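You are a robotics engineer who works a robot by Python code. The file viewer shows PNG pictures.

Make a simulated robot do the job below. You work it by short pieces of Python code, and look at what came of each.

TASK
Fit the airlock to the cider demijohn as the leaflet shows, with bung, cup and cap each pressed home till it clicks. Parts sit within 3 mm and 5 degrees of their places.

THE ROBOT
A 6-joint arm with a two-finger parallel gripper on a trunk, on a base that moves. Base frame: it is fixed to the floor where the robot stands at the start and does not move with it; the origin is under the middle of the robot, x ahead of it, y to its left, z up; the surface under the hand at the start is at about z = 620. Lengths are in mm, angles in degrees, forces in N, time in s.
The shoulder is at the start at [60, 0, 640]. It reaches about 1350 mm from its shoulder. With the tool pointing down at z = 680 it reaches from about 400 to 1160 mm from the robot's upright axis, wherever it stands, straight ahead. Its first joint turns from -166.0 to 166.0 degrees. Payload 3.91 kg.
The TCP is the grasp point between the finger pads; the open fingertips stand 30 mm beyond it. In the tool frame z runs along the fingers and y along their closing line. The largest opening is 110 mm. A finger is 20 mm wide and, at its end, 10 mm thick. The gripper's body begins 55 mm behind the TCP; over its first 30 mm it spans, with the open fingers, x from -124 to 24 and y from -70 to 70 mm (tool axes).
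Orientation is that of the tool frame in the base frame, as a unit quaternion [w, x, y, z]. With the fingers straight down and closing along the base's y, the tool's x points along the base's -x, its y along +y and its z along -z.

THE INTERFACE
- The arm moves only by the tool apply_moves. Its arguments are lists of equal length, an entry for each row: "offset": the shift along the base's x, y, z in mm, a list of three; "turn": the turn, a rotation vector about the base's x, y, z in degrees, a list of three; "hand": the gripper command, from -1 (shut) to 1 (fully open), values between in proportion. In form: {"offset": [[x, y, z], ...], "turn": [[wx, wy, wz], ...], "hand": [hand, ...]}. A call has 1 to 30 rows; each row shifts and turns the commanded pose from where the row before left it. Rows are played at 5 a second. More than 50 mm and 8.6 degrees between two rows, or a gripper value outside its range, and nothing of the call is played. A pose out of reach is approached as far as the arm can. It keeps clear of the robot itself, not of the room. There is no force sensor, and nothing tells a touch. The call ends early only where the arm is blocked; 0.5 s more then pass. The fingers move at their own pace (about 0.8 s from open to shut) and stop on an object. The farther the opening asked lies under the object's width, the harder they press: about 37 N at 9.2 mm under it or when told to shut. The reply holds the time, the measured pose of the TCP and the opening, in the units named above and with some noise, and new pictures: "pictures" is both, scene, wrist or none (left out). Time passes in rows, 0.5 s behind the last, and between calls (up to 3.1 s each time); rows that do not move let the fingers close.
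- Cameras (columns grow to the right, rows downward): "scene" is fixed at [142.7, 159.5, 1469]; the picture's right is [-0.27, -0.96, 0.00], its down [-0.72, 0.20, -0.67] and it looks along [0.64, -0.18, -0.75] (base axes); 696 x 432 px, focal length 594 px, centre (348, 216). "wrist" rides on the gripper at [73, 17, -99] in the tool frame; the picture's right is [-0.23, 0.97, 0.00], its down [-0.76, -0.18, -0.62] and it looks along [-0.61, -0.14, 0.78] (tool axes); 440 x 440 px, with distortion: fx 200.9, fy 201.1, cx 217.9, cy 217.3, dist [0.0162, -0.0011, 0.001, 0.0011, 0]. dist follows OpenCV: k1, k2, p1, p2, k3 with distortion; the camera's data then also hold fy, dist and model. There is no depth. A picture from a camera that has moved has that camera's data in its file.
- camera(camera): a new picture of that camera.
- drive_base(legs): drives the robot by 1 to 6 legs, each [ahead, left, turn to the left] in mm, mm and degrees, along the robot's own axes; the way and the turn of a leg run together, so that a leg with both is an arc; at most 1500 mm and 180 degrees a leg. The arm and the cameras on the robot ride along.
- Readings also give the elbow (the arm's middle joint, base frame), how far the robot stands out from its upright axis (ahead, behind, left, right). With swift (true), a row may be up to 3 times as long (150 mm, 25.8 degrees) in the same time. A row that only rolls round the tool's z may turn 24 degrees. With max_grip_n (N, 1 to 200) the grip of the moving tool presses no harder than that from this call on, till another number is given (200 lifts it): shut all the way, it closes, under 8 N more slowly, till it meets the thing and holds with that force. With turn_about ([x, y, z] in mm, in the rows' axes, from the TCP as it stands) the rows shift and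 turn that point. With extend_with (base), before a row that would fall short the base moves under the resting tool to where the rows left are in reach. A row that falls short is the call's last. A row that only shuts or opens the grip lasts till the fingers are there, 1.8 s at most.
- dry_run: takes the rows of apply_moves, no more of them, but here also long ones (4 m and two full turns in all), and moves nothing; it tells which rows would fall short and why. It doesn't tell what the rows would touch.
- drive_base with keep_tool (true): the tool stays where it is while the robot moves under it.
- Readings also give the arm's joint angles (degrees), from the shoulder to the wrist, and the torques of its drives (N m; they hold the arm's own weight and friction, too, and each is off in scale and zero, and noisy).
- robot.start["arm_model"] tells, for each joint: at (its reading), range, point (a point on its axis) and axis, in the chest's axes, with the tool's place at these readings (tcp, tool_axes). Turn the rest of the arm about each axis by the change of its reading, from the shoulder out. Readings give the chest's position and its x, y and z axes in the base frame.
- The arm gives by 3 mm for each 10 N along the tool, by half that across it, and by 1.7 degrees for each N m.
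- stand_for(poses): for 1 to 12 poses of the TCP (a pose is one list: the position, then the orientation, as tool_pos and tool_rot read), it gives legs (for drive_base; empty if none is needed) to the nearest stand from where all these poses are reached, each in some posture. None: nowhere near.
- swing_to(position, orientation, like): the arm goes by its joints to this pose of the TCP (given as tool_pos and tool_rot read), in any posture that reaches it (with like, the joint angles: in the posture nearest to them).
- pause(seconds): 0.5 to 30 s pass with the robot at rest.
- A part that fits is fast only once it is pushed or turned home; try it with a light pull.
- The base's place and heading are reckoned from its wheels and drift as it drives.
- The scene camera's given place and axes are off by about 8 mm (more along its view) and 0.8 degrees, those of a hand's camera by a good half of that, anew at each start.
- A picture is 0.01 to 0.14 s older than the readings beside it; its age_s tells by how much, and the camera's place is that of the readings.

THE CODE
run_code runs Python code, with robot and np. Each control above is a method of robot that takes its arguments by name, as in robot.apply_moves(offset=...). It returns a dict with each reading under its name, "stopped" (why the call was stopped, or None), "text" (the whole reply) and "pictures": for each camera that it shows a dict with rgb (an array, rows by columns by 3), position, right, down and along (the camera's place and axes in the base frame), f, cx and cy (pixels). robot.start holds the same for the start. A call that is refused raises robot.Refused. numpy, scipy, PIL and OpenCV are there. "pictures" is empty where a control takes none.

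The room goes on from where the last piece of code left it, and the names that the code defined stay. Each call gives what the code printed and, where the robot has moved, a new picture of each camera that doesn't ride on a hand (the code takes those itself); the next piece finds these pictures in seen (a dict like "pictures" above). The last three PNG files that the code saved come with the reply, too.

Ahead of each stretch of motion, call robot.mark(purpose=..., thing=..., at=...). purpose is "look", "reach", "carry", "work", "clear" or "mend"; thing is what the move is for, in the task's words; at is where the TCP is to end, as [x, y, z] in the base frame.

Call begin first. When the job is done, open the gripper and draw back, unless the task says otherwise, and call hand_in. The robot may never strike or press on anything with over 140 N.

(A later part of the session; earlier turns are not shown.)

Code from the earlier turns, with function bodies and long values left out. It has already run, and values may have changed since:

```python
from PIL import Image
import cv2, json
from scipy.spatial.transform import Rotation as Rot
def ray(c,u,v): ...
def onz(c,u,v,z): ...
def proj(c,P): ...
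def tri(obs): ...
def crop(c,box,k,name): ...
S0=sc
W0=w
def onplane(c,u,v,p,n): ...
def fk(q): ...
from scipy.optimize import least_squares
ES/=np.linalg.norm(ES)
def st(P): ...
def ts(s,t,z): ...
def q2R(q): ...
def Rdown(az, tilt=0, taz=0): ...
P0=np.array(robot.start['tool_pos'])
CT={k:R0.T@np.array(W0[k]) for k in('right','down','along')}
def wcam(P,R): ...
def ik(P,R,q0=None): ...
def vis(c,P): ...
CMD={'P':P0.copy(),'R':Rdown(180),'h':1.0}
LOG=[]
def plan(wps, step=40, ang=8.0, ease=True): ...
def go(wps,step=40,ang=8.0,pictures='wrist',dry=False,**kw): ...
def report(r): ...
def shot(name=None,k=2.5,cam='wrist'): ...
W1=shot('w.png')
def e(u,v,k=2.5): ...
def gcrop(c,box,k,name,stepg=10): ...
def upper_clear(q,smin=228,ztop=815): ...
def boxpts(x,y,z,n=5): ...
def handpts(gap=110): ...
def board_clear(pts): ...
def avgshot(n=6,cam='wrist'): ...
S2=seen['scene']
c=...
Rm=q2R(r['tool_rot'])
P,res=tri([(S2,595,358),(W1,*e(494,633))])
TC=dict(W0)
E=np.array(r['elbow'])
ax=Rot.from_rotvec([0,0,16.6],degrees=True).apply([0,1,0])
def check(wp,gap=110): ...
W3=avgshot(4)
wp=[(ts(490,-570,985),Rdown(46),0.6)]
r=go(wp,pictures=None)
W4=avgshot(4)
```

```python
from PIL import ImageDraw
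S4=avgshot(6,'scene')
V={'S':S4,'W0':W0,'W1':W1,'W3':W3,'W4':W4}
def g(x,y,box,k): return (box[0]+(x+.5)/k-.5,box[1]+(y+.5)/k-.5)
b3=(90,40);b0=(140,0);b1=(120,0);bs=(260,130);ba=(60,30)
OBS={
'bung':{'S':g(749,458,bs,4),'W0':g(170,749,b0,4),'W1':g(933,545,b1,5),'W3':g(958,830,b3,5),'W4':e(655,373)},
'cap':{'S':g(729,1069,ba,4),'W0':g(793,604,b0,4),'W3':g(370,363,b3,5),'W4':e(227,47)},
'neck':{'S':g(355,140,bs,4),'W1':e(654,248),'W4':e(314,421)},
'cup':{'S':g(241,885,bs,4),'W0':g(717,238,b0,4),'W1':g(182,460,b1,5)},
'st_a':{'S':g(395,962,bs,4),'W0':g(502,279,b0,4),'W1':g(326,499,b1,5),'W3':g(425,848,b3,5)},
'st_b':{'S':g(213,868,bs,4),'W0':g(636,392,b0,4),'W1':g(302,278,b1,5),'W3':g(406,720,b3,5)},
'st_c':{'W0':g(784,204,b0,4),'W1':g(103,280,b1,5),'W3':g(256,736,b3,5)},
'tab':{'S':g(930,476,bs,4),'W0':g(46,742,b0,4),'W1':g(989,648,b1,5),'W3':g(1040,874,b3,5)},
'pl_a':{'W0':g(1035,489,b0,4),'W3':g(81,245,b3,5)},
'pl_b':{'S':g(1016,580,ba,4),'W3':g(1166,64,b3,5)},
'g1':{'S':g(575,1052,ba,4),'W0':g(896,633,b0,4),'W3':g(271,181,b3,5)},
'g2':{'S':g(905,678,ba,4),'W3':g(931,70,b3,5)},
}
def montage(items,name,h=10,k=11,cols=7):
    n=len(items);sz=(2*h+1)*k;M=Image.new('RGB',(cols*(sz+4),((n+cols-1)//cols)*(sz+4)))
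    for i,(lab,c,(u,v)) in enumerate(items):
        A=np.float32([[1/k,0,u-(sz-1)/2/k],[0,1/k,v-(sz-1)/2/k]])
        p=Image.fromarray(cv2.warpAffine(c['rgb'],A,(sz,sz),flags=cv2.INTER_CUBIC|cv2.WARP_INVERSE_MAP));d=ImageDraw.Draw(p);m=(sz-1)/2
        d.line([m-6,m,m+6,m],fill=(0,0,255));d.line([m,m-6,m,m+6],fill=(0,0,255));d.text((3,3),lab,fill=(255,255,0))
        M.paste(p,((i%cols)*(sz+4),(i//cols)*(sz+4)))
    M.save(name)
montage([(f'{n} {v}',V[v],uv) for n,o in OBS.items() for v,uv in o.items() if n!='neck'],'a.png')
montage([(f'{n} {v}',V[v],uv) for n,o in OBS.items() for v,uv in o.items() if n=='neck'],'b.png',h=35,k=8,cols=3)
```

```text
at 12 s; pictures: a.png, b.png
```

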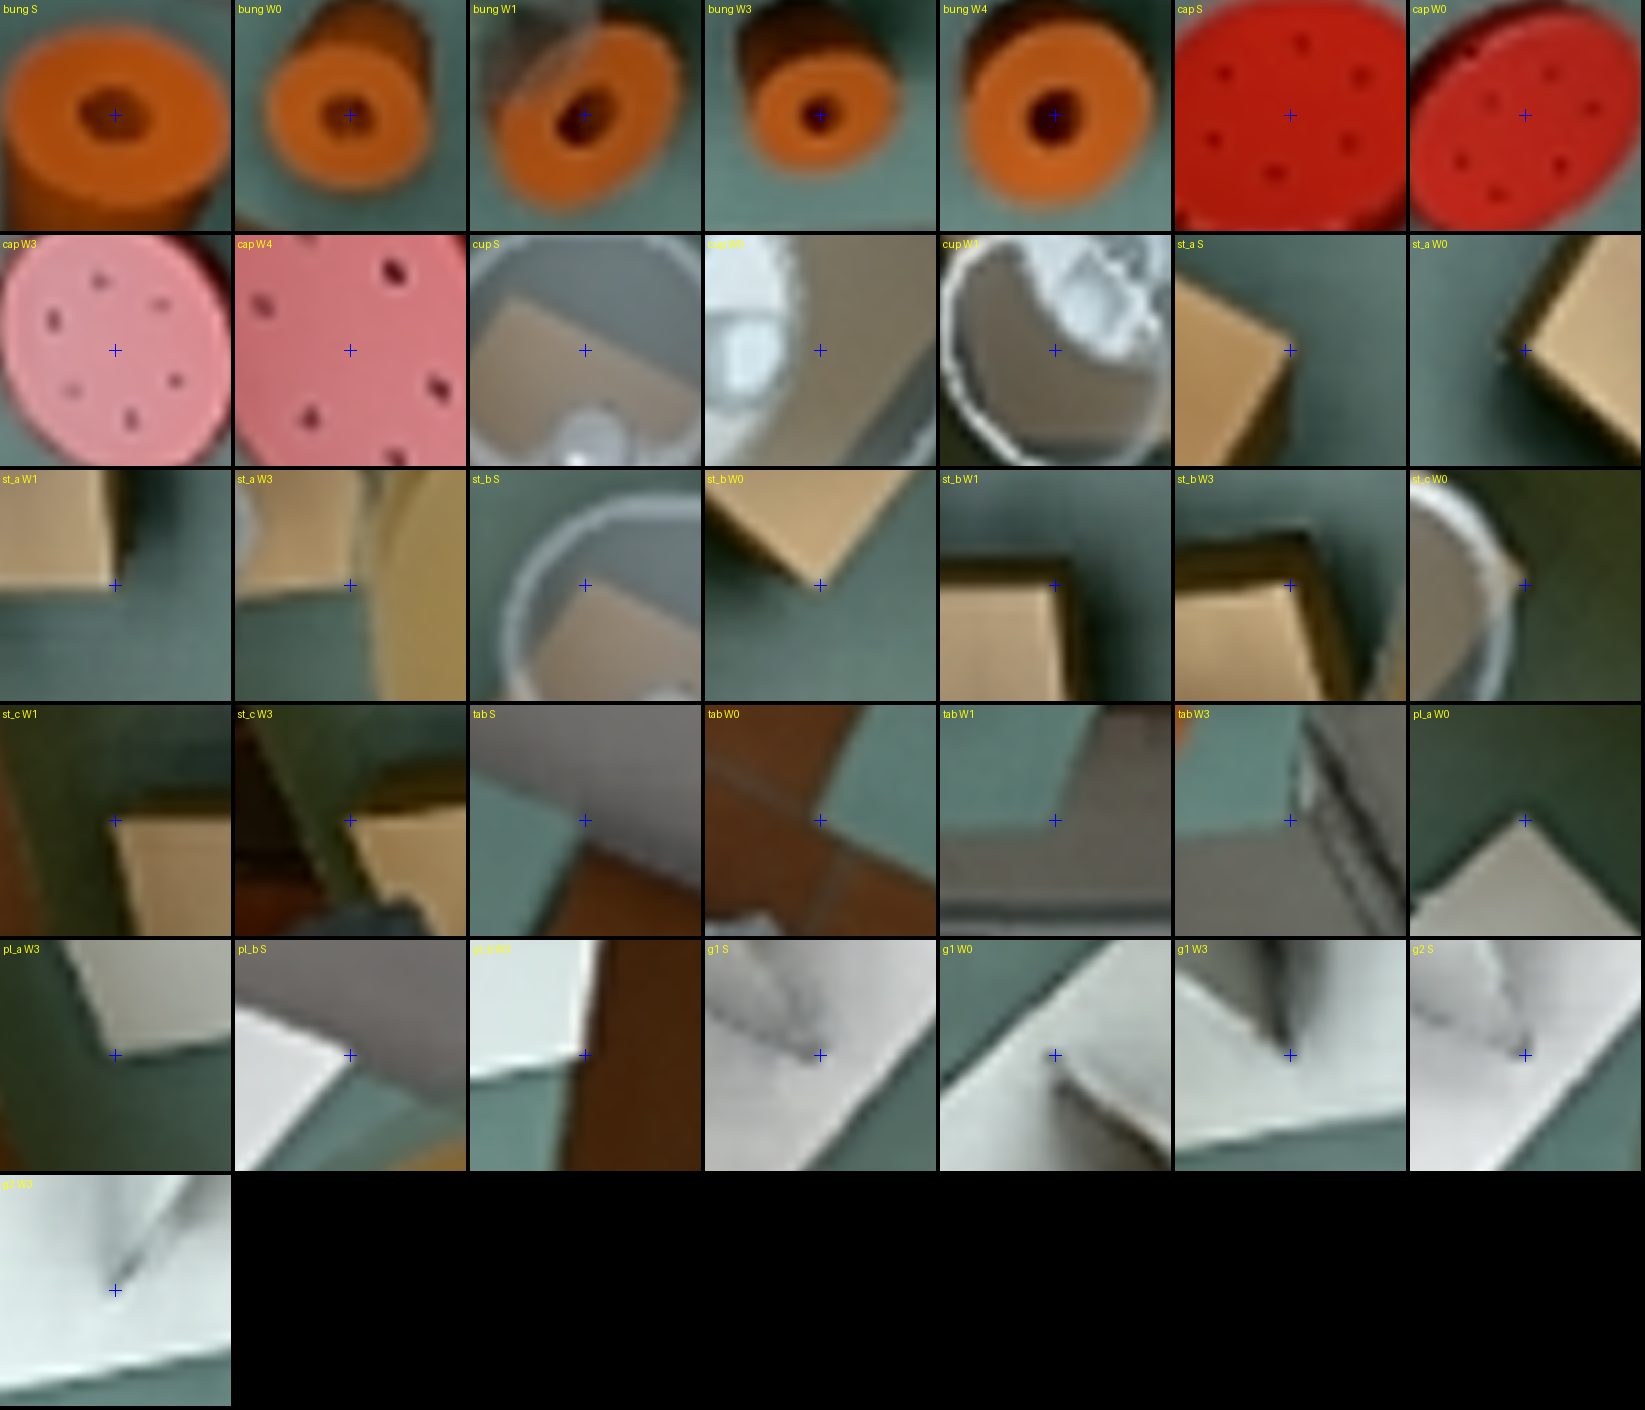

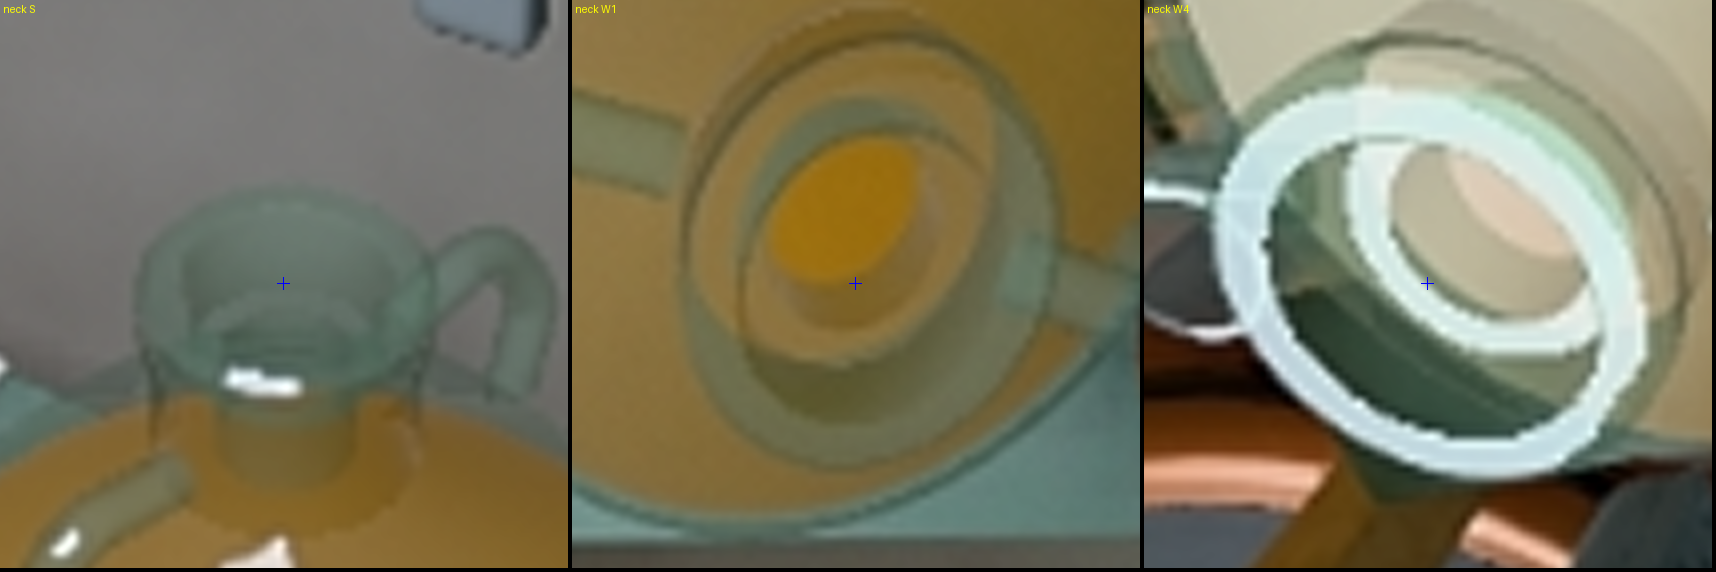

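```python
def adj(n,v,dx,dy,k=11): u,w_=OBS[n][v];OBS[n][v]=(u+dx/k,w_+dy/k)
adj('cap','S',-2.7,-7);adj('cap','W0',0,19);adj('cap','W3',.7,-1);adj('cap','W4',1.5,-4);adj('bung','W4',-1,3);adj('bung','W0',-2,1);adj('st_b','S',3,-8);adj('st_c','W0',1,-5);adj('st_a','S',3,-3);adj('tab','W1',0,3);adj('tab','W3',0,4)
def bright(c,gm=0.6):
    d=dict(c);d['rgb']=(255*(c['rgb']/255.)**gm).astype(np.uint8);return d
montage([('L W3',bright(W3),(148,205)),('R W3',bright(W3),(308,172)),('L W4',bright(W4),(160,203)),('R W4',bright(W4),(292,175)),('L W0',bright(W0),(148,205)),('R W0',bright(W0),(308,172))],'a.png',h=22,k=11,cols=3)
```

```text
at 12 s; pictures: a.png
```

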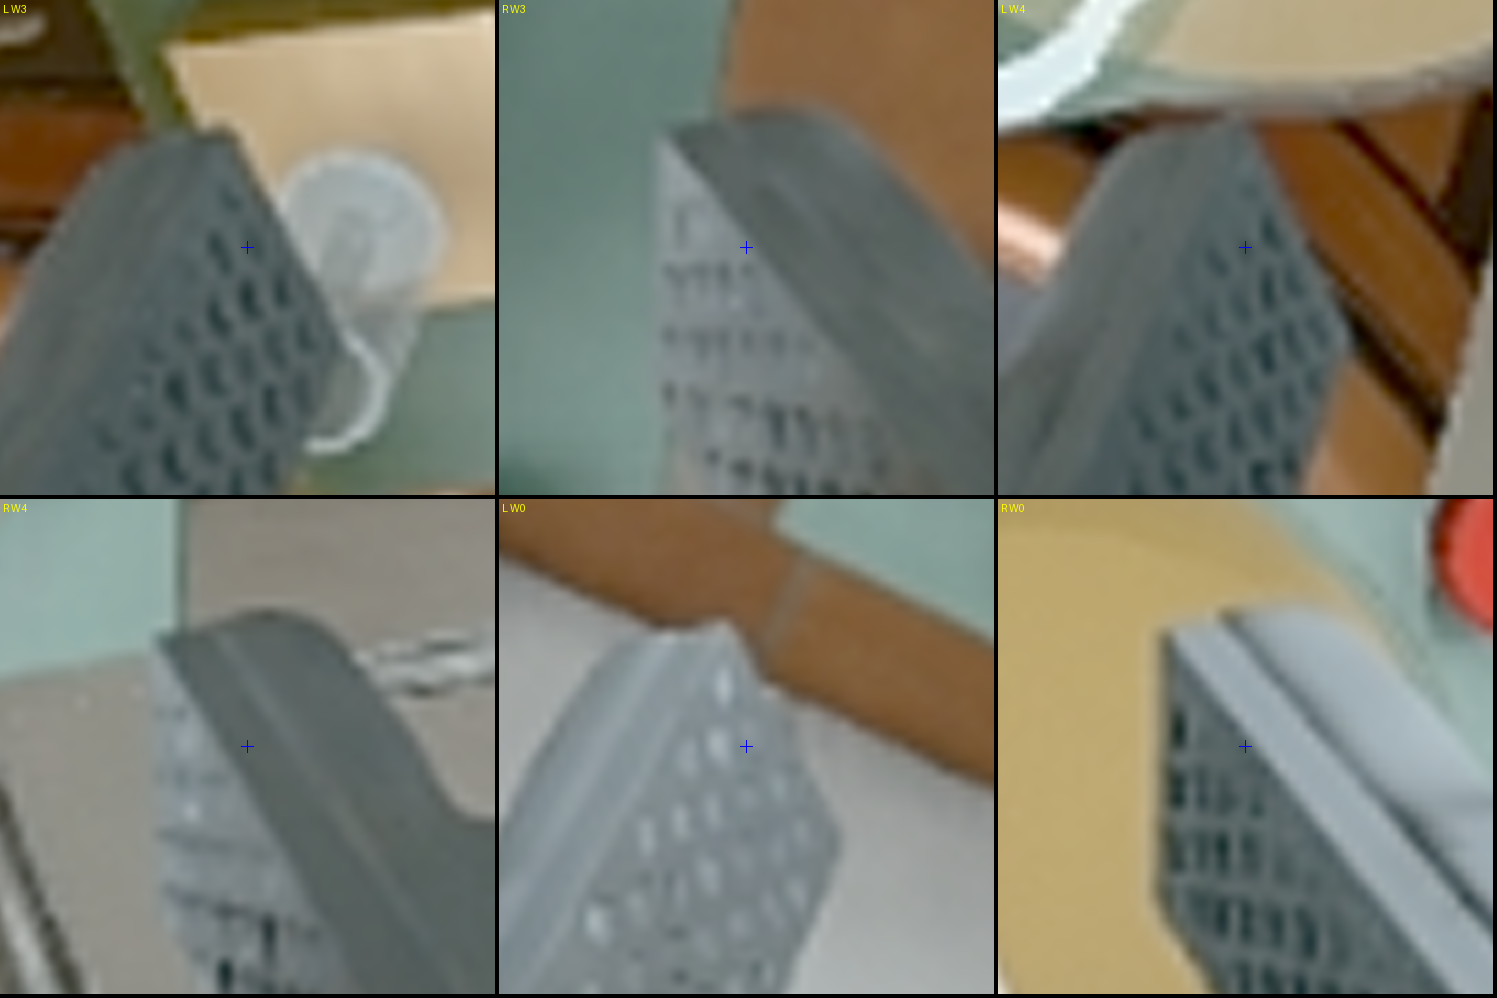

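```python
def mp(x,y,cx,cy,uv,k=11): return (uv[0]+(x-cx)/k,uv[1]+(y-cy)/k)
FING=[((1,-54.9),mp(728,621,746,746,(148,205))),((-1,-54.9),mp(843,838,746,746,(148,205))),((1,54.9),mp(1159,629,1245,746,(308,172))),((-1,54.9),mp(1155,900,1245,746,(308,172))),
((1,-44),mp(1245,117,1245,247,(160,203))),((-1,-44),mp(1348,338,1245,247,(160,203))),((1,44),mp(153,636,247,746,(292,175)))]
nk=OBS.pop('neck')
def npts(v,off,l): return [mp(x,y,off+283.5,283.5,nk[v],8) for x,y in l]
CIR={'neck':{'rings':{'o':[('S',npts('S',0,[(136,285),(160,228),(215,195),(285,185),(360,198),(415,235),(436,285)])),
 ('W1',npts('W1',572,[(680,280),(700,370),(760,445),(835,468),(920,445),(1000,375)])),
 ('W4',npts('W4',1144,[(1213,230),(1240,150),(1300,103),(1370,88),(1450,97),(1645,320),(1630,395),(1580,455),(1490,480),(1400,462),(1310,405),(1245,325)]))],
 'i':[('S',npts('S',0,[(183,275),(215,228),(285,210),(360,232),(390,280)])),
 ('W1',npts('W1',572,[(740,290),(755,360),(800,412),(850,422),(920,388),(980,290),(990,220),(960,155),(890,122),(810,150),(760,215)])),
 ('W4',npts('W4',1144,[(1268,245),(1290,180),(1340,143),(1400,137),(1470,155),(1540,200),(1585,265),(1603,330),(1585,395),(1540,430),(1480,440),(1400,418),(1330,370),(1285,305)]))]},'P':np.array([699,-1,922.]),'r':{'o':24,'i':17}}}
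# nominal mount
def cR(c): return np.stack([c['right'],c['down'],c['along']],1)
def ortho(M): u,s_,vt=np.linalg.svd(M);return u@vt
POSE={'W0':(P0.copy(),Rdown(180)),'W1':(np.array([660,20,1070.]),Rdown(57,10,224)),'W3':(ts(650,-505,1000),Rdown(50)),'W4':(ts(490,-570,985),Rdown(46))}
MR=ortho(np.mean([POSE[v][1].T@cR(V[v]) for v in POSE],0));MP=np.array([73,17,-99.])
print(MR*100)
for v in POSE:
    Rr=ortho(cR(V[v]))@MR.T;print(v,V[v]['position']-Rr@MP-POSE[v][0],Rot.from_matrix(Rr@POSE[v][1].T).as_rotvec(degrees=True)*10)
def mk(c,pos,R):
    d=dict(c);d['position']=pos;d['right'],d['down'],d['along']=R.T;return d
def rv(x): return Rot.from_rotvec(x,degrees=True).as_matrix()
def toolpose(c):
    Rr=ortho(cR(c))@MR.T;return c['position']-Rr@MP,Rr
def BA(verbose=True):
    global CAL,PT,CAM
    wv=[v for v in V if v!='S'];names=list(OBS);cn=list(CIR)
    x0=[np.zeros(12),[10.],np.zeros(6*len(wv))]+[tri([(V[v],*uv) for v,uv in OBS[n].items()])[0] for n in names]+[np.r_[CIR[n]['P'],list(CIR[n]['r'].values())] for n in cn]
    x0=np.concatenate(x0)
    def un(x):
        cams={'S':mk(V['S'],V['S']['position']+x[0:3],rv(x[3:6])@ortho(cR(V['S'])))}
        mP=MP+x[6:9];mR=rv(x[9:12])@MR;i=13
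        for v in wv:
            P,R=toolpose(V[v]);P=P+x[i:i+3];R=rv(x[i+3:i+6])@R;i+=6;cams[v]=mk(V[v],P+R@mP,R@mR)
        pts={}
        for n in names: pts[n]=x[i:i+3];i+=3
        for n in cn:
            pts[n]=x[i:i+3];i+=3
            for kk in CIR[n]['r']: pts[n+'_'+kk]=x[i];i+=1
        return cams,mP,mR,pts
    def f(x,rep=False):
        cams,mP,mR,pts=un(x);o=[x[0:3]/7,x[3:6]/0.6,x[6:9]/3.5,x[9:12]/0.35,[(x[12]-10)/1]]
        o.append((x[13:13+6*len(wv)].reshape(-1,6)/[.7,.7,.7,.12,.12,.12]).ravel())
        tc=mk(W0,mP,mR);d=[proj(tc,[a*x[12],y,30])[0]-uv for (a,y),uv in FING];o.append(np.ravel(d)/0.6)
        if rep:print('fing',np.array(d).round(1).tolist())
        for n in names:
            d=[proj(cams[v],pts[n])[0]-uv for v,uv in OBS[n].items()];o.append(np.ravel(d)/0.35)
            if rep:print(n,pts[n],st(pts[n]),np.array(d).round(1).tolist())
        for n in cn:
            for kk,l in CIR[n]['rings'].items():
                for v,uvs in l:
                    c=cams[v];sc_=c['f']/np.linalg.norm(pts[n]-c['position'])
                    d=np.array([np.linalg.norm(onz(c,*uv,pts[n][2])[:2]-pts[n][:2])-pts[n+'_'+kk] for uv in uvs])*sc_;o.append(d/0.7)
                    if rep:print(n,kk,v,pts[n],round(pts[n+'_'+kk],1),d.round(1))
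        o.append([(pts['pl_a'][2]-pts['pl_b'][2])/1,(pts['pl_a'][2]-pts['tab'][2]-2)/2,(pts['st_a'][2]-pts['st_b'][2])/.5,(pts['st_a'][2]-pts['st_c'][2])/.5])
        return np.concatenate(o)
    s_=least_squares(f,x0,loss='soft_l1',f_scale=1.5);x=s_.x
    CAM,mP,mR,PT=un(x);CAL={'mP':mP,'mR':mR,'S':CAM['S']}
    if verbose:
        f(x,True);print('scene',x[:3],x[3:6]*10,'mount',x[6:9],x[9:12]*10,'w',x[12]);print(x[13:13+6*len(wv)].reshape(-1,6)*[1,1,1,10,10,10])
        C=np.linalg.inv(s_.jac.T@s_.jac);sd=np.sqrt(np.diag(C));print('sd mount',sd[6:9],'last',sd[-5:])
BA()
```

```text
[[-22.7 -76.1 -60.8]
 [ 97.4 -17.5 -14.4]
 [  0.3 -62.5  78.1]]
W0 [-0.9  0.  -1.4] [ 2.1  0.9 -0.4]
W1 [-1.8  0.5  1.3] [-0.   0.2  0.6]
W3 [-0.4  1.3  0.7] [0.2 0.7 0.3]
W4 [-0.2  2.   0.2] [ 0.6  1.3 -0.4]
fing [[-0.0, -0.0], [-0.0, 0.1], [0.1, 0.2], [-0.1, 0.3], [0.1, -0.4], [0.3, -0.3], [-0.3, 0.2]]
bung [ 729.6 -185.7  651.2] [ 397.8 -639.2  651.2] [[0.1, 0.1], [0.2, 0.1], [-0.0, 0.0], [0.0, 0.1], [-0.0, -0.1]]
cap [736.3 174.5 629.2] [ 652.1 -384.   629.2] [[-0.0, 0.1], [0.3, 0.1], [0.3, 0.0], [0.0, 0.0]]
cup [548.3  84.4 726.6] [ 454.1 -318.8  726.6] [[-0.3, 0.1], [-0.1, 0.1], [-0.1, 0.3]]
st_a [547.7  28.3 644.8] [ 414.8 -358.8  644.8] [[0.0, -0.2], [0.5, -0.6], [0.2, 0.2], [3.7, -0.3]]
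st_b [604.7  83.5 644.7] [ 494.1 -358.5  644.7] [[0.1, -0.0], [-0.0, 0.2], [-0.2, 0.0], [-0.2, -0.0]]
st_c [549.9 140.1 644.9] [ 493.7 -279.7  644.9] [[-0.1, -0.2], [0.2, -0.3], [-0.0, 0.1]]
tab [ 724.5 -275.1  614.9] [ 332.2 -700.1  614.9] [[-0.3, -0.1], [-0.4, 0.1], [-0.2, 0.1], [-0.1, -0.0]]
pl_a [701.2 288.2 620.2] [ 705.5 -277.7  620.2] [[-0.2, -0.2], [-0.1, -0.1]]
pl_b [994.7 -11.1 620.1] [ 710.  -696.8  620.1] [[0.0, -0.0], [-0.0, 0.0]]
g1 [767.1 235.5 621.6] [ 716.5 -361.2  621.6] [[-0.1, 0.1], [-0.1, 0.2], [-0.0, 0.1]]
g2 [943.   56.3 620.6] [ 719.4 -612.4  620.6] [[0.2, -0.1], [-0.1, -0.1]]
neck o S [698.7  -0.6 915.7] 23.5 [ 0.9  0.8  0.5 -0.1  0.   0.3  0.8]
neck o W1 [698.7  -0.6 915.7] 23.5 [ 0.6 -0.1  0.2  0.6  0.4  0.3]
neck o W4 [698.7  -0.6 915.7] 23.5 [ 0.1 -0.4 -0.5 -0.4 -0.1 -0.8 -1.2 -0.6  0.1  0.2 -0.3 -0.4]
neck i S [698.7  -0.6 915.7] 17.6 [-0.4 -0.1 -0.3 -0.5 -0.4]
neck i W1 [698.7  -0.6 915.7] 17.6 [-1.1 -0.9  0.   0.3 -0.6 -1.4 -0.7 -0.2  0.1 -0.1 -0.9]
neck i W4 [698.7  -0.6 915.7] 17.6 [ 0.4  0.4  0.6  0.5  0.4  0.5  0.1  0.3  0.6  0.6  0.5  0.  -0.  -0.1]
scene [  5.1  -4.1 -20.3] [ 1.4 -4.  -0.1] mount [ 0.1 -1.5  1.8] [2.4 5.8 0.5] w 9.409369421533446
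[[-0.2 -0.1  0.2 -0.7  0.2 -0.2]
 [ 0.2  0.3 -0.1 -0.2  0.4 -0.2]
 [ 0.4 -0.  -0.2  0.  -0.9  0.5]
 [-0.4 -0.1  0.3  0.2  0.1  0.3]]
sd mount [0.5 0.4 0.5] last [0.6 0.5 1.1 0.2 0.2]
at 12 s; pictures: none, as the robot has not moved
```

```python
def fitcirc(obs,P0_,r0,fixxy=False,fixz=False):
    def un(x):
        P=np.array(P0_,float)
        if not fixxy:P[:2]=x[:2]
        if not fixz:P[2]=x[2]
        return P,x[3]
    def f(x):
        P,r_=un(x);return np.r_[np.concatenate([[np.linalg.norm(onz(c,*uv,P[2])[:2]-P[:2])-r_ for uv in uvs] for c,uvs in obs]),(x[:3]-P0_)*1e-3]
    s_=least_squares(f,np.r_[P0_,r0]);P,r_=un(s_.x);return P,round(r_,1),round(float(np.std(s_.fun)),2)
N=PT['neck']
print('step outer',fitcirc([(CAM['W4'],npts('W4',1144,[(1345,180),(1360,260),(1420,320),(1500,353),(1570,352)])),(CAM['W1'],npts('W1',572,[(750,200),(790,125),(870,95),(900,345),(830,365),(770,345)])),(CAM['S'],npts('S',0,[(192,345),(220,305),(285,287),(350,305),(378,345)]))],N-[0,0,20],15,fixxy=True))
print('step inner',fitcirc([(CAM['W4'],npts('W4',1144,[(1390,190),(1405,250),(1460,300),(1530,320),(1580,305)])),(CAM['W1'],npts('W1',572,[(765,240),(800,160),(880,135),(930,170),(940,220),(900,300),(850,330),(790,310)]))],N-[0,0,20],12,fixxy=True))
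def overlay(c,circles,center,name=None,h=25,k=12,pts=()):
    u,v=proj(c,center)[0];sz=(2*h+1)*k
    A=np.float32([[1/k,0,u-(sz-1)/2/k],[0,1/k,v-(sz-1)/2/k]])
    im=cv2.warpAffine(c['rgb'],A,(sz,sz),flags=cv2.INTER_CUBIC|cv2.WARP_INVERSE_MAP)
    a=np.linspace(0,2*np.pi,36,endpoint=False)
    for ci in circles:
        P,r_=ci[:2];R=ci[2] if len(ci)>2 else np.eye(3)
        uv=(proj(c,np.array(P)+(np.stack([np.cos(a),np.sin(a),0*a],1)*r_)@R.T)-[u,v])*k+(sz-1)/2
        for p in uv: cv2.circle(im,(int(round(p[0])),int(round(p[1]))),1,(255,0,255),-1)
    for P in pts:
        p=(proj(c,P)[0]-[u,v])*k+(sz-1)/2;cv2.drawMarker(im,(int(round(p[0])),int(round(p[1]))),(0,0,255),cv2.MARKER_CROSS,10)
    if name: Image.fromarray(im).save(name)
    return im
B=PT['bung']
Image.fromarray(np.hstack([overlay(CAM[v],[(B,17),([B[0],B[1],617],13.5),(B,5)],B-[0,0,15],h=22,k=10) for v in('S','W0','W3')])).save('a.png')
C_=PT['cup']
Image.fromarray(np.hstack([overlay(CAM[v],[(C_,19),([C_[0],C_[1],667],19)],C_-[0,0,30],h=32,k=8) for v in('S','W0','W1')])).save('b.png')
K_=PT['cap']
Image.fromarray(np.hstack([overlay(CAM[v],[(K_,21),([K_[0],K_[1],617],22)],K_-[0,0,5],h=24,k=10) for v in('S','W0','W4')])).save('c.png')
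```

```text
step outer (array([698.7,  -0.6, 899.2]), np.float64(16.1), 0.51)
step inner (array([698.7,  -0.6, 897. ]), np.float64(12.1), 0.52)
at 12 s; pictures: a.png, b.png, c.png
```

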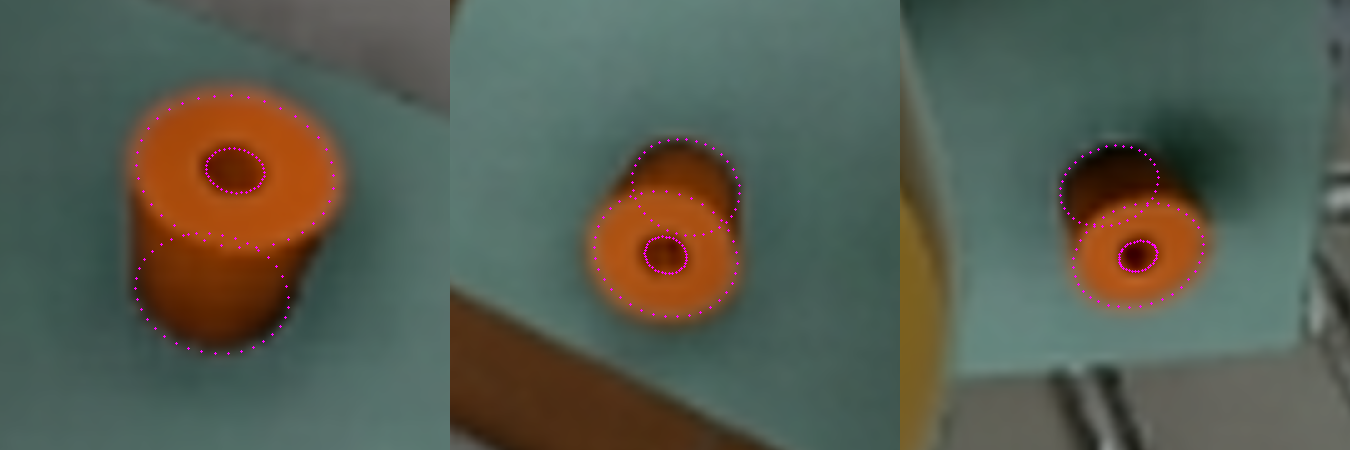

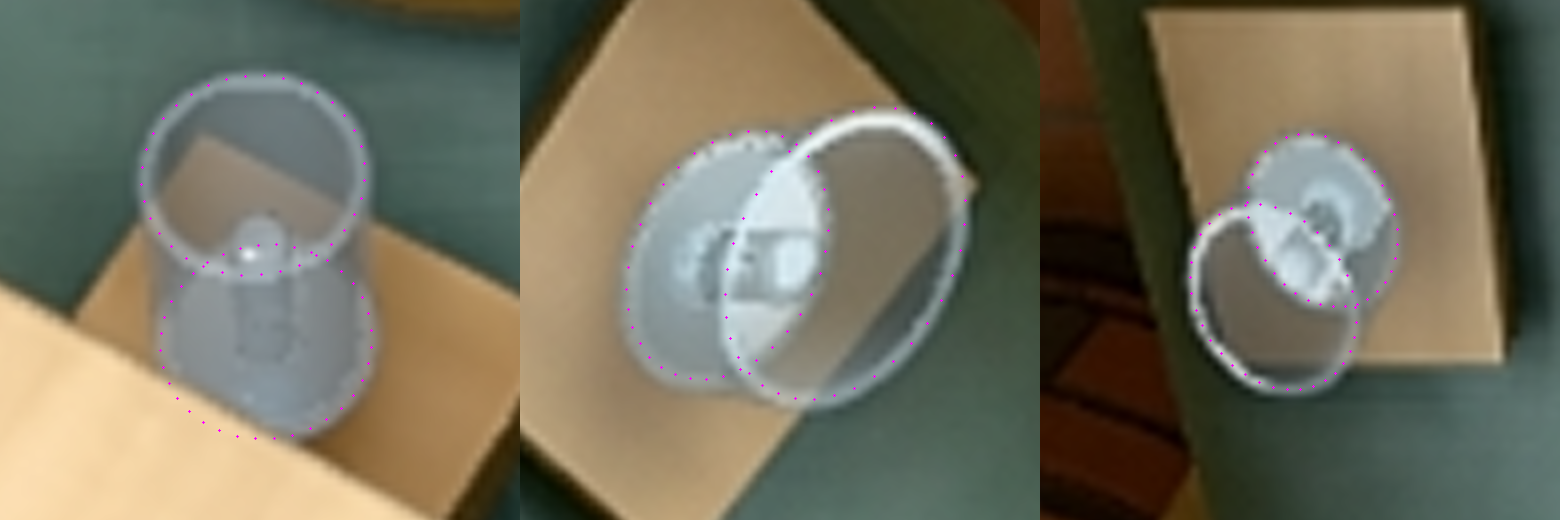

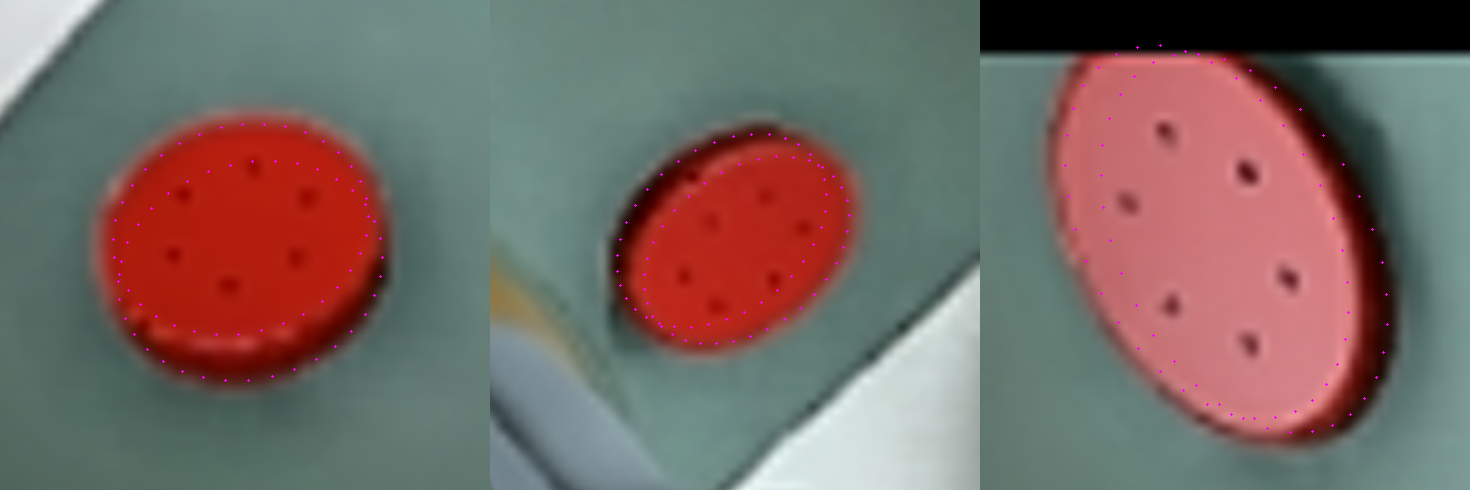

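```python
def cal(c,dP=None):
    P,R=toolpose(c)
    return mk(c,P+R@CAL['mP'],R@CAL['mR'])
def calS(c): return mk(c,CAL['S']['position'],cR(CAL['S']))
def hg(gap): return gap/55-1
RW=Rdown(44)
wp=[(ts(430,-620,950),RW,hg(75)),((B[0],B[1],870),RW,hg(65)),((B[0],B[1],715),RW,hg(62))]
q=LOG[-1]['joint angles']
for P,R,h in plan(wp)[3]:
    q,er=ik(P,R,q);p=fk(q)[2];D=ts(95,-330,0)
    print(st(P),q.round(),'elbow',st(p[3]),'door',min(np.linalg.norm((p[3]+(p[5]-p[3])*k_-D)[:2]) for k_ in np.linspace(0,1,30)).round())
r=go(wp,pictures=None)
W5=avgshot(4);c=cal(W5);print(toolpose(W5)[0])
overlay(c,[(B,18.3),([B[0],B[1],619],14.5),(B,5)],B,'a.png',h=60,k=7)
```

```text
[ 470.  -586.7  973.3] [  8.  10.   0.  89.  -0.  81. 127.] elbow [ 132.2 -155.3 1215.7] door 137.0
[ 450.  -603.3  961.7] [ 10.  10.   0.  90.  -0.  80. 125.] elbow [ 129.1 -160.3 1215.2] door 127.0
[ 430. -620.  950.] [ 12.  10.   0.  91.  -0.  79. 124.] elbow [ 126.5 -166.2 1214.3] door 117.0
[ 419.3 -626.4  923.3] [ 13.  10.   0.  93.  -0.  76. 123.] elbow [ 125.8 -170.1 1213.6] door 113.0
[ 408.5 -632.8  896.7] [ 14.  11.   0.  96.  -0.  74. 122.] elbow [ 125.7 -175.2 1212.4] door 108.0
[ 397.8 -639.2  870. ] [ 15.  11.   0.  98.  -0.  71. 121.] elbow [ 126.2 -181.6 1210.8] door 103.0
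[ 397.8 -639.2  831.2] [ 15.  12.   0. 101.  -0.  67. 121.] elbow [ 131.5 -190.5 1207.7] door 103.0
[ 397.8 -639.2  792.5] [ 15.  14.   0. 103.  -0.  63. 121.] elbow [ 138.  -201.4 1203.7] door 103.0
[ 397.8 -639.2  753.8] [ 15.  15.   0. 105.  -0.  59. 121.] elbow [ 145.6 -214.3 1198.6] door 103.0
[ 397.8 -639.2  715. ] [ 15.  17.   0. 107.  -0.  55. 121.] elbow [ 154.3 -229.  1192.1] door 103.0
stopped None t 14.8 pos [ 728.4 -187.2  715.2] err [-1.2 -1.5  0.2] rot err [0.2 0.3 0.2] gap 62.2
 q [15.7, 16.6, 0.0, 107.7, 0.3, 55.8, 120.0] tq [-1.1, -40.35, -0.75, -17.5, -0.38, 0.13, -0.15]
[ 729.2 -186.5  716.3]
at 15 s; pictures: scene, a.png
```

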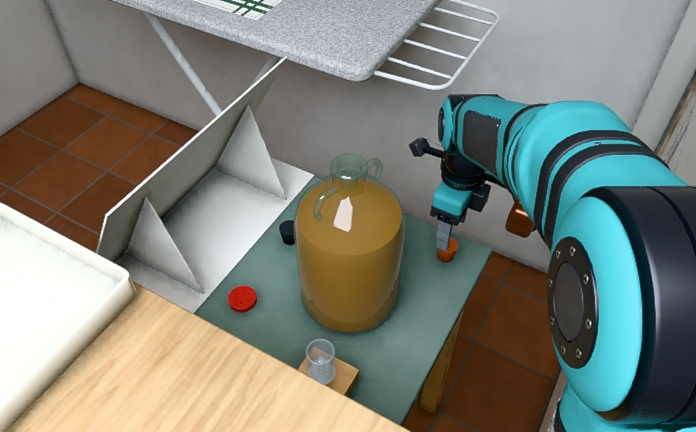

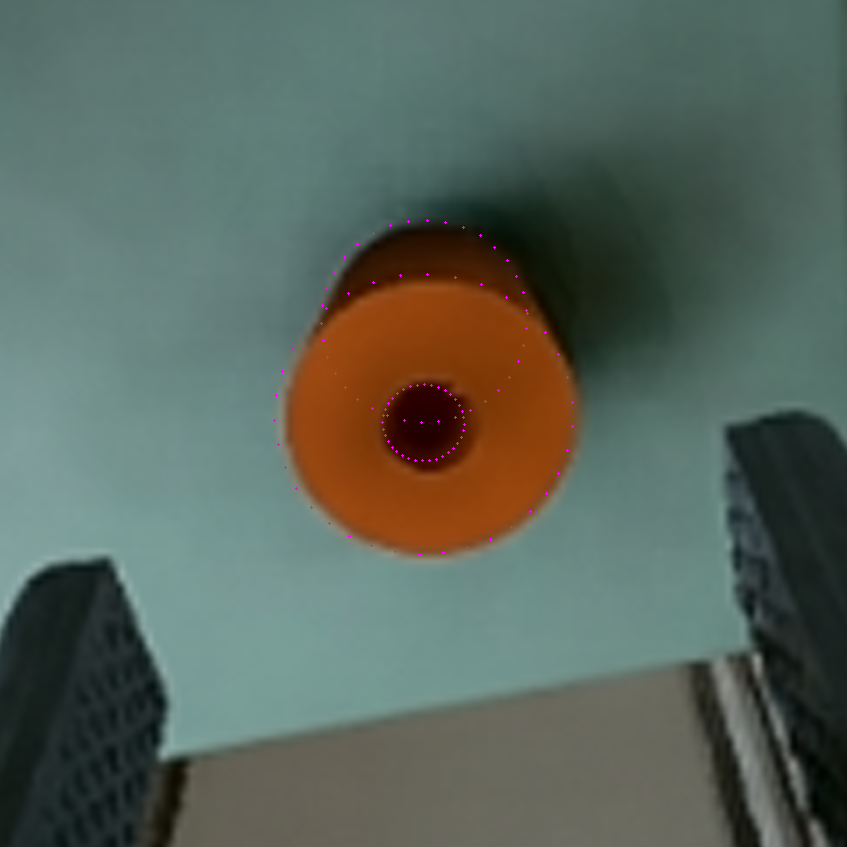

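```python
def ov2uv(c,center,x,y,h,k): 
    u,v=proj(c,center)[0];m=((2*h+1)*k-1)/2;return (u+(x-m)/k,v+(y-m)/k)
V['W5']=W5;OBS['bung']['W5']=ov2uv(c,B,430,425,60,7);OBS['st_a'].pop('W3')
BA(False);B=PT['bung'];N=PT['neck'];print(B,N,CAL['mP'])
Pt,Rt=toolpose(W5);d=onz(cal(W5),*OBS['bung']['W5'],B[2])-Pt;print('bung from tcp',d)
tgt=CMD['P']+[d[0],d[1],d[2]+19]
print(tgt)
robot.mark(purpose='reach',thing='bung',at=tgt.tolist())
r=go([(tgt+[0,0,12],RW,hg(55),20),(tgt,RW,hg(52),12),(tgt,RW,-1)],pictures=None)
W6=avgshot(4);print(toolpose(W6)[0])
overlay(cal(W6),[(B,18),([B[0],B[1],619],14.5),(B,5.7)],B,'a.png',h=60,k=7)
```

```text
[ 729.6 -186.2  651.1] [698.8  -0.7 915.7] [ 73.2  15.5 -97.2]
bung from tcp [  0.6  -0.1 -65.2]
[ 730.1 -185.8  668.8]
stopped None t 16.7 pos [ 730.4 -185.5  669. ] err [0.3 0.3 0.2] rot err [-0.1  0.2  0.2] gap 34.2
 q [15.4, 18.9, 0.0, 109.9, -0.2, 51.2, 120.5] tq [-1.74, -40.79, -0.87, -16.48, -0.31, 0.29, -0.07]
[ 730.2 -185.9  670. ]
at 17 s; pictures: scene, a.png
```

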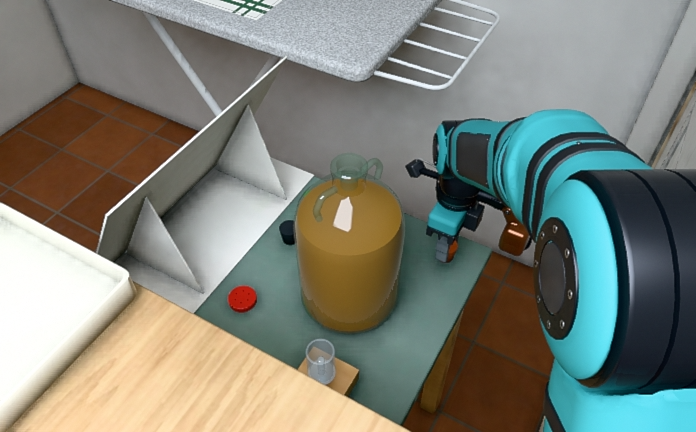

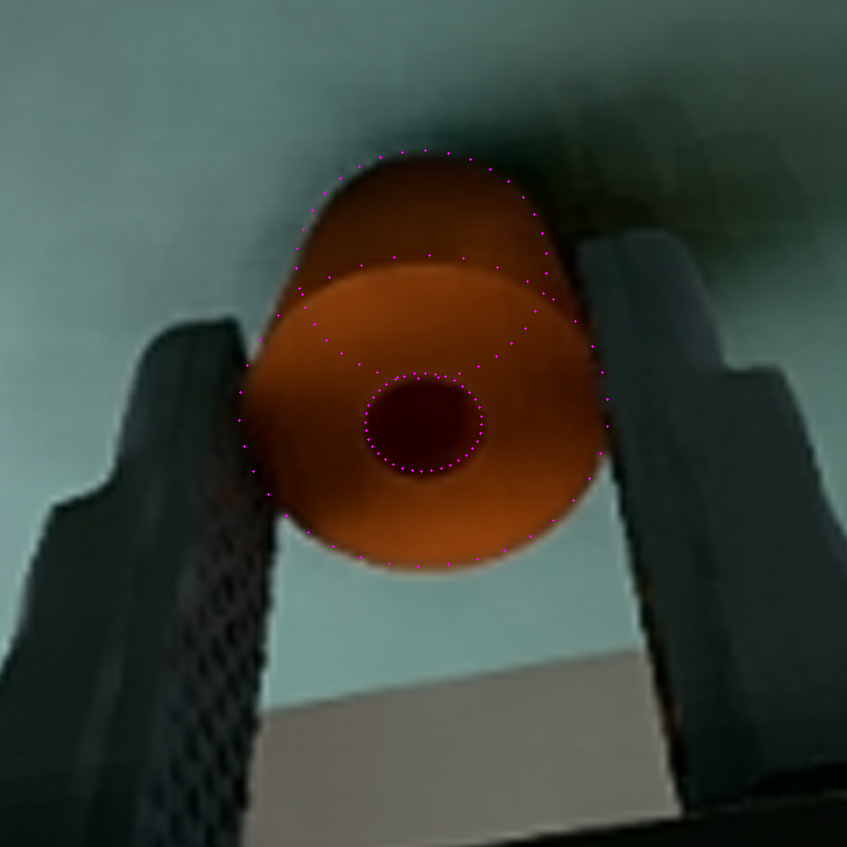

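```python
robot.mark(purpose='carry',thing='bung',at=[N[0],N[1],949])
p=CMD['P'].copy()
wp=[(p+[0,0,25],RW,-1,25),((p[0],p[1],890),RW,-1,48),((724,-160,955),RW,-1),((714,-105,988),RW,-1),((703,-30,990),RW,-1),((N[0]+.5,N[1],976),RW,-1,20)]
r=go(wp,pictures=None)
W7=avgshot(4);S7=avgshot(4,'scene');Pt,Rt=toolpose(W7);print(Pt)
def held(c,z,r_,off=(0,0)):
    Pt,Rt=toolpose(c);return (Pt+Rt@np.array([off[0],off[1],z]),r_,Rt)
cs=[held(W7,18.5,18,(-1,0)),held(W7,50.5,14.5,(-1,0)),(N,23.5),(N,17.6)]
Image.fromarray(np.hstack([overlay(cal(W7),cs,N+[0,0,20],h=55,k=7),overlay(calS(S7),cs,N+[0,0,20],h=55,k=7)])).save('a.png')
```

```text
stopped None t 20.6 pos [698.    1.  977.6] err [-1.3  1.7  1.6] rot err [-0.1  0.2  0.2] gap 34.2
 q [-0.1, 4.0, 0.0, 95.2, -0.1, 80.8, 136.0] tq [-0.08, -31.09, -0.64, -20.01, -0.43, 0.11, -0.14]
[699.7   1.7 978. ]
at 21 s; pictures: scene, a.png
```

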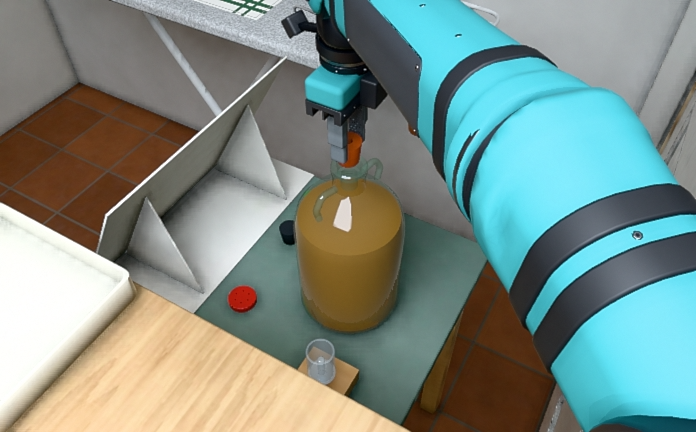

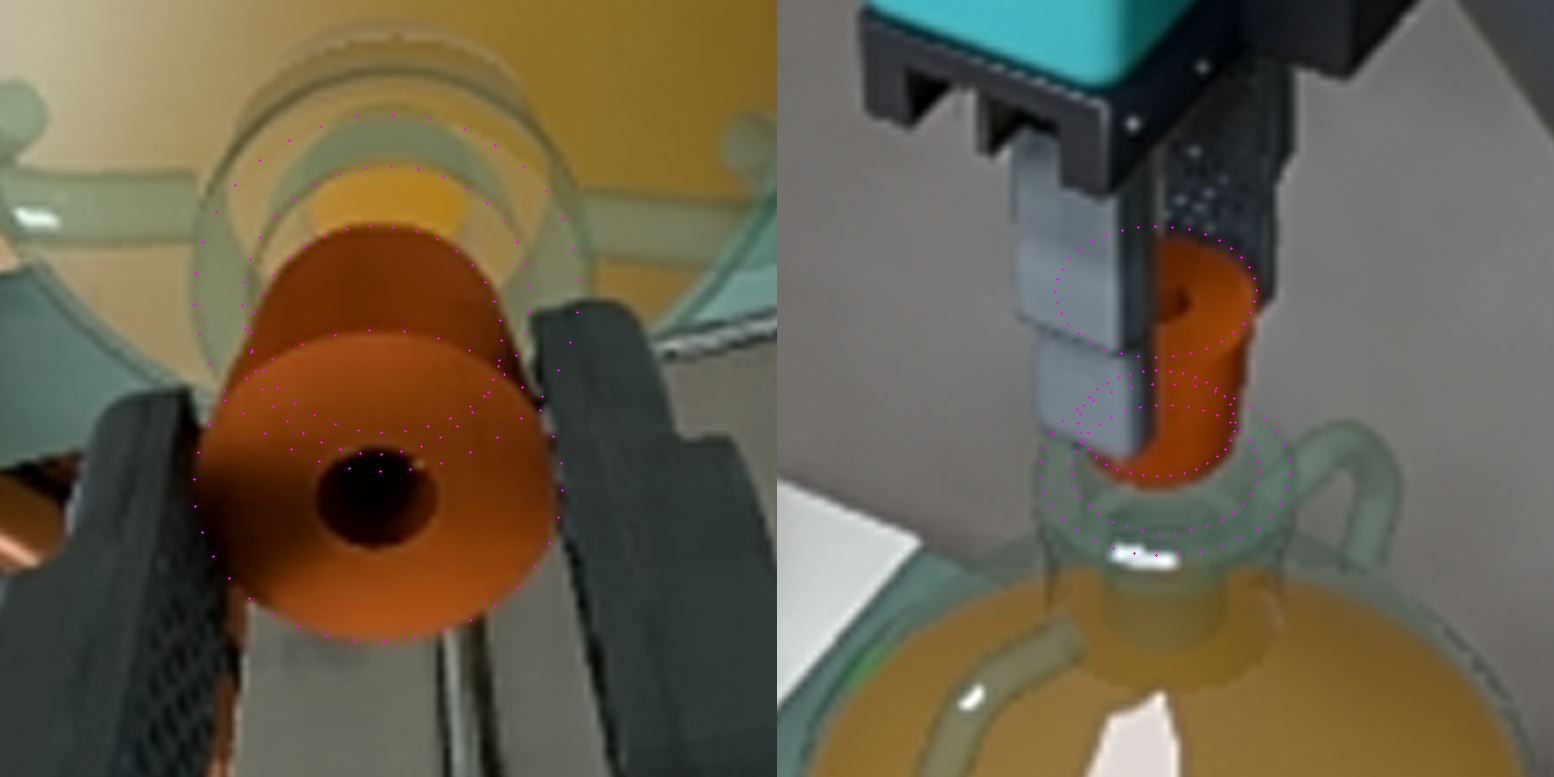

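```python
p=CMD['P'].copy()+[0.2,-1.5,0]
robot.mark(purpose='carry',thing='bung',at=[p[0],p[1],947])
r=go([((p[0],p[1],968),RW,-1,8),((p[0],p[1],946),RW,-1,6)],pictures=None)
def look(cs_fn,center,name='a.png',h=55,k=7,n=3):
    w_=avgshot(n);s_=avgshot(n,'scene');print('tcp by cam',toolpose(w_)[0]);cs=cs_fn(w_)
    Image.fromarray(np.hstack([overlay(cal(w_),cs,center,h=h,k=k),overlay(calS(s_),cs,center,h=h,k=k)])).save(name);return w_,s_
W8,S8=look(lambda w_:[held(w_,18.5,18,(-1,0)),(N,23.5)],N+[0,0,10])
```

```text
stopped None t 22.2 pos [698.4   0.5 952.3] err [-1.1  2.7  6.3] rot err [0.1 0.1 0.3] gap 34.2
 q [0.1, 4.3, 0.0, 97.6, 0.2, 78.0, 135.6] tq [0.79, -26.1, -0.95, -12.46, -1.06, 1.92, -0.03]
tcp by cam [699.8  -1.6 951.3]
at 22 s; pictures: scene, a.png
```

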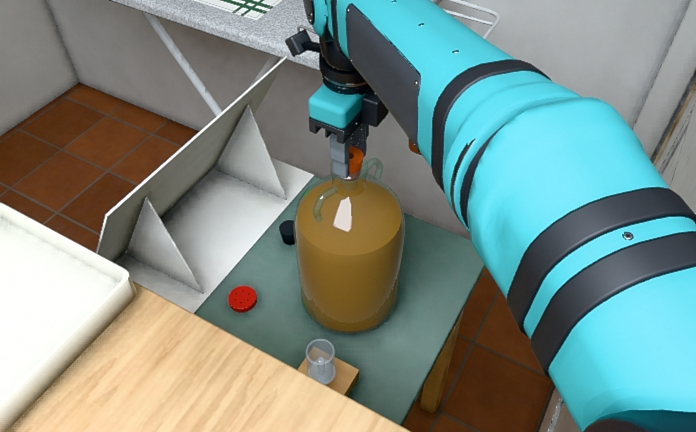

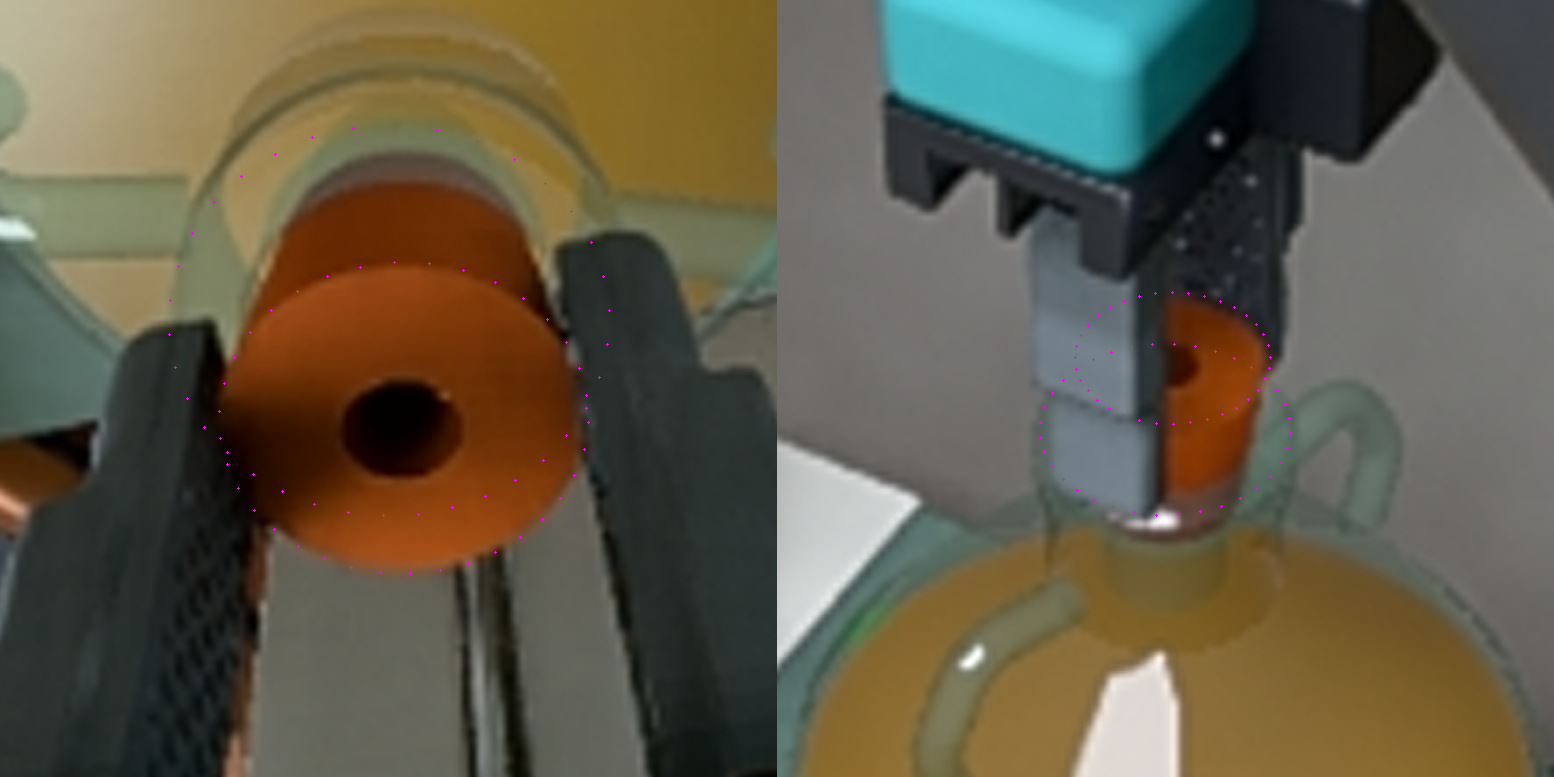

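```python
p=CMD['P'].copy()
robot.mark(purpose='work',thing='bung',at=[p[0],p[1],948])
r=go([((p[0],p[1],937),RW,-1,2.5)],pictures=None)
W9,S9=look(lambda w_:[held(w_,18.5,18,(-1,0)),(N,23.5)],N+[0,0,10])
```

```text
stopped None t 23.2 pos [698.8   0.1 950.6] err [-0.7  2.3 13.6] rot err [ 0.1 -0.2  0.4] gap 34.1
 q [0.1, 4.4, 0.0, 97.8, 0.1, 77.5, 135.5] tq [0.25, -13.3, -0.78, -3.13, -0.82, 1.48, 0.0]
tcp by cam [700.   -0.6 950.6]
at 23 s; pictures: scene, a.png
```

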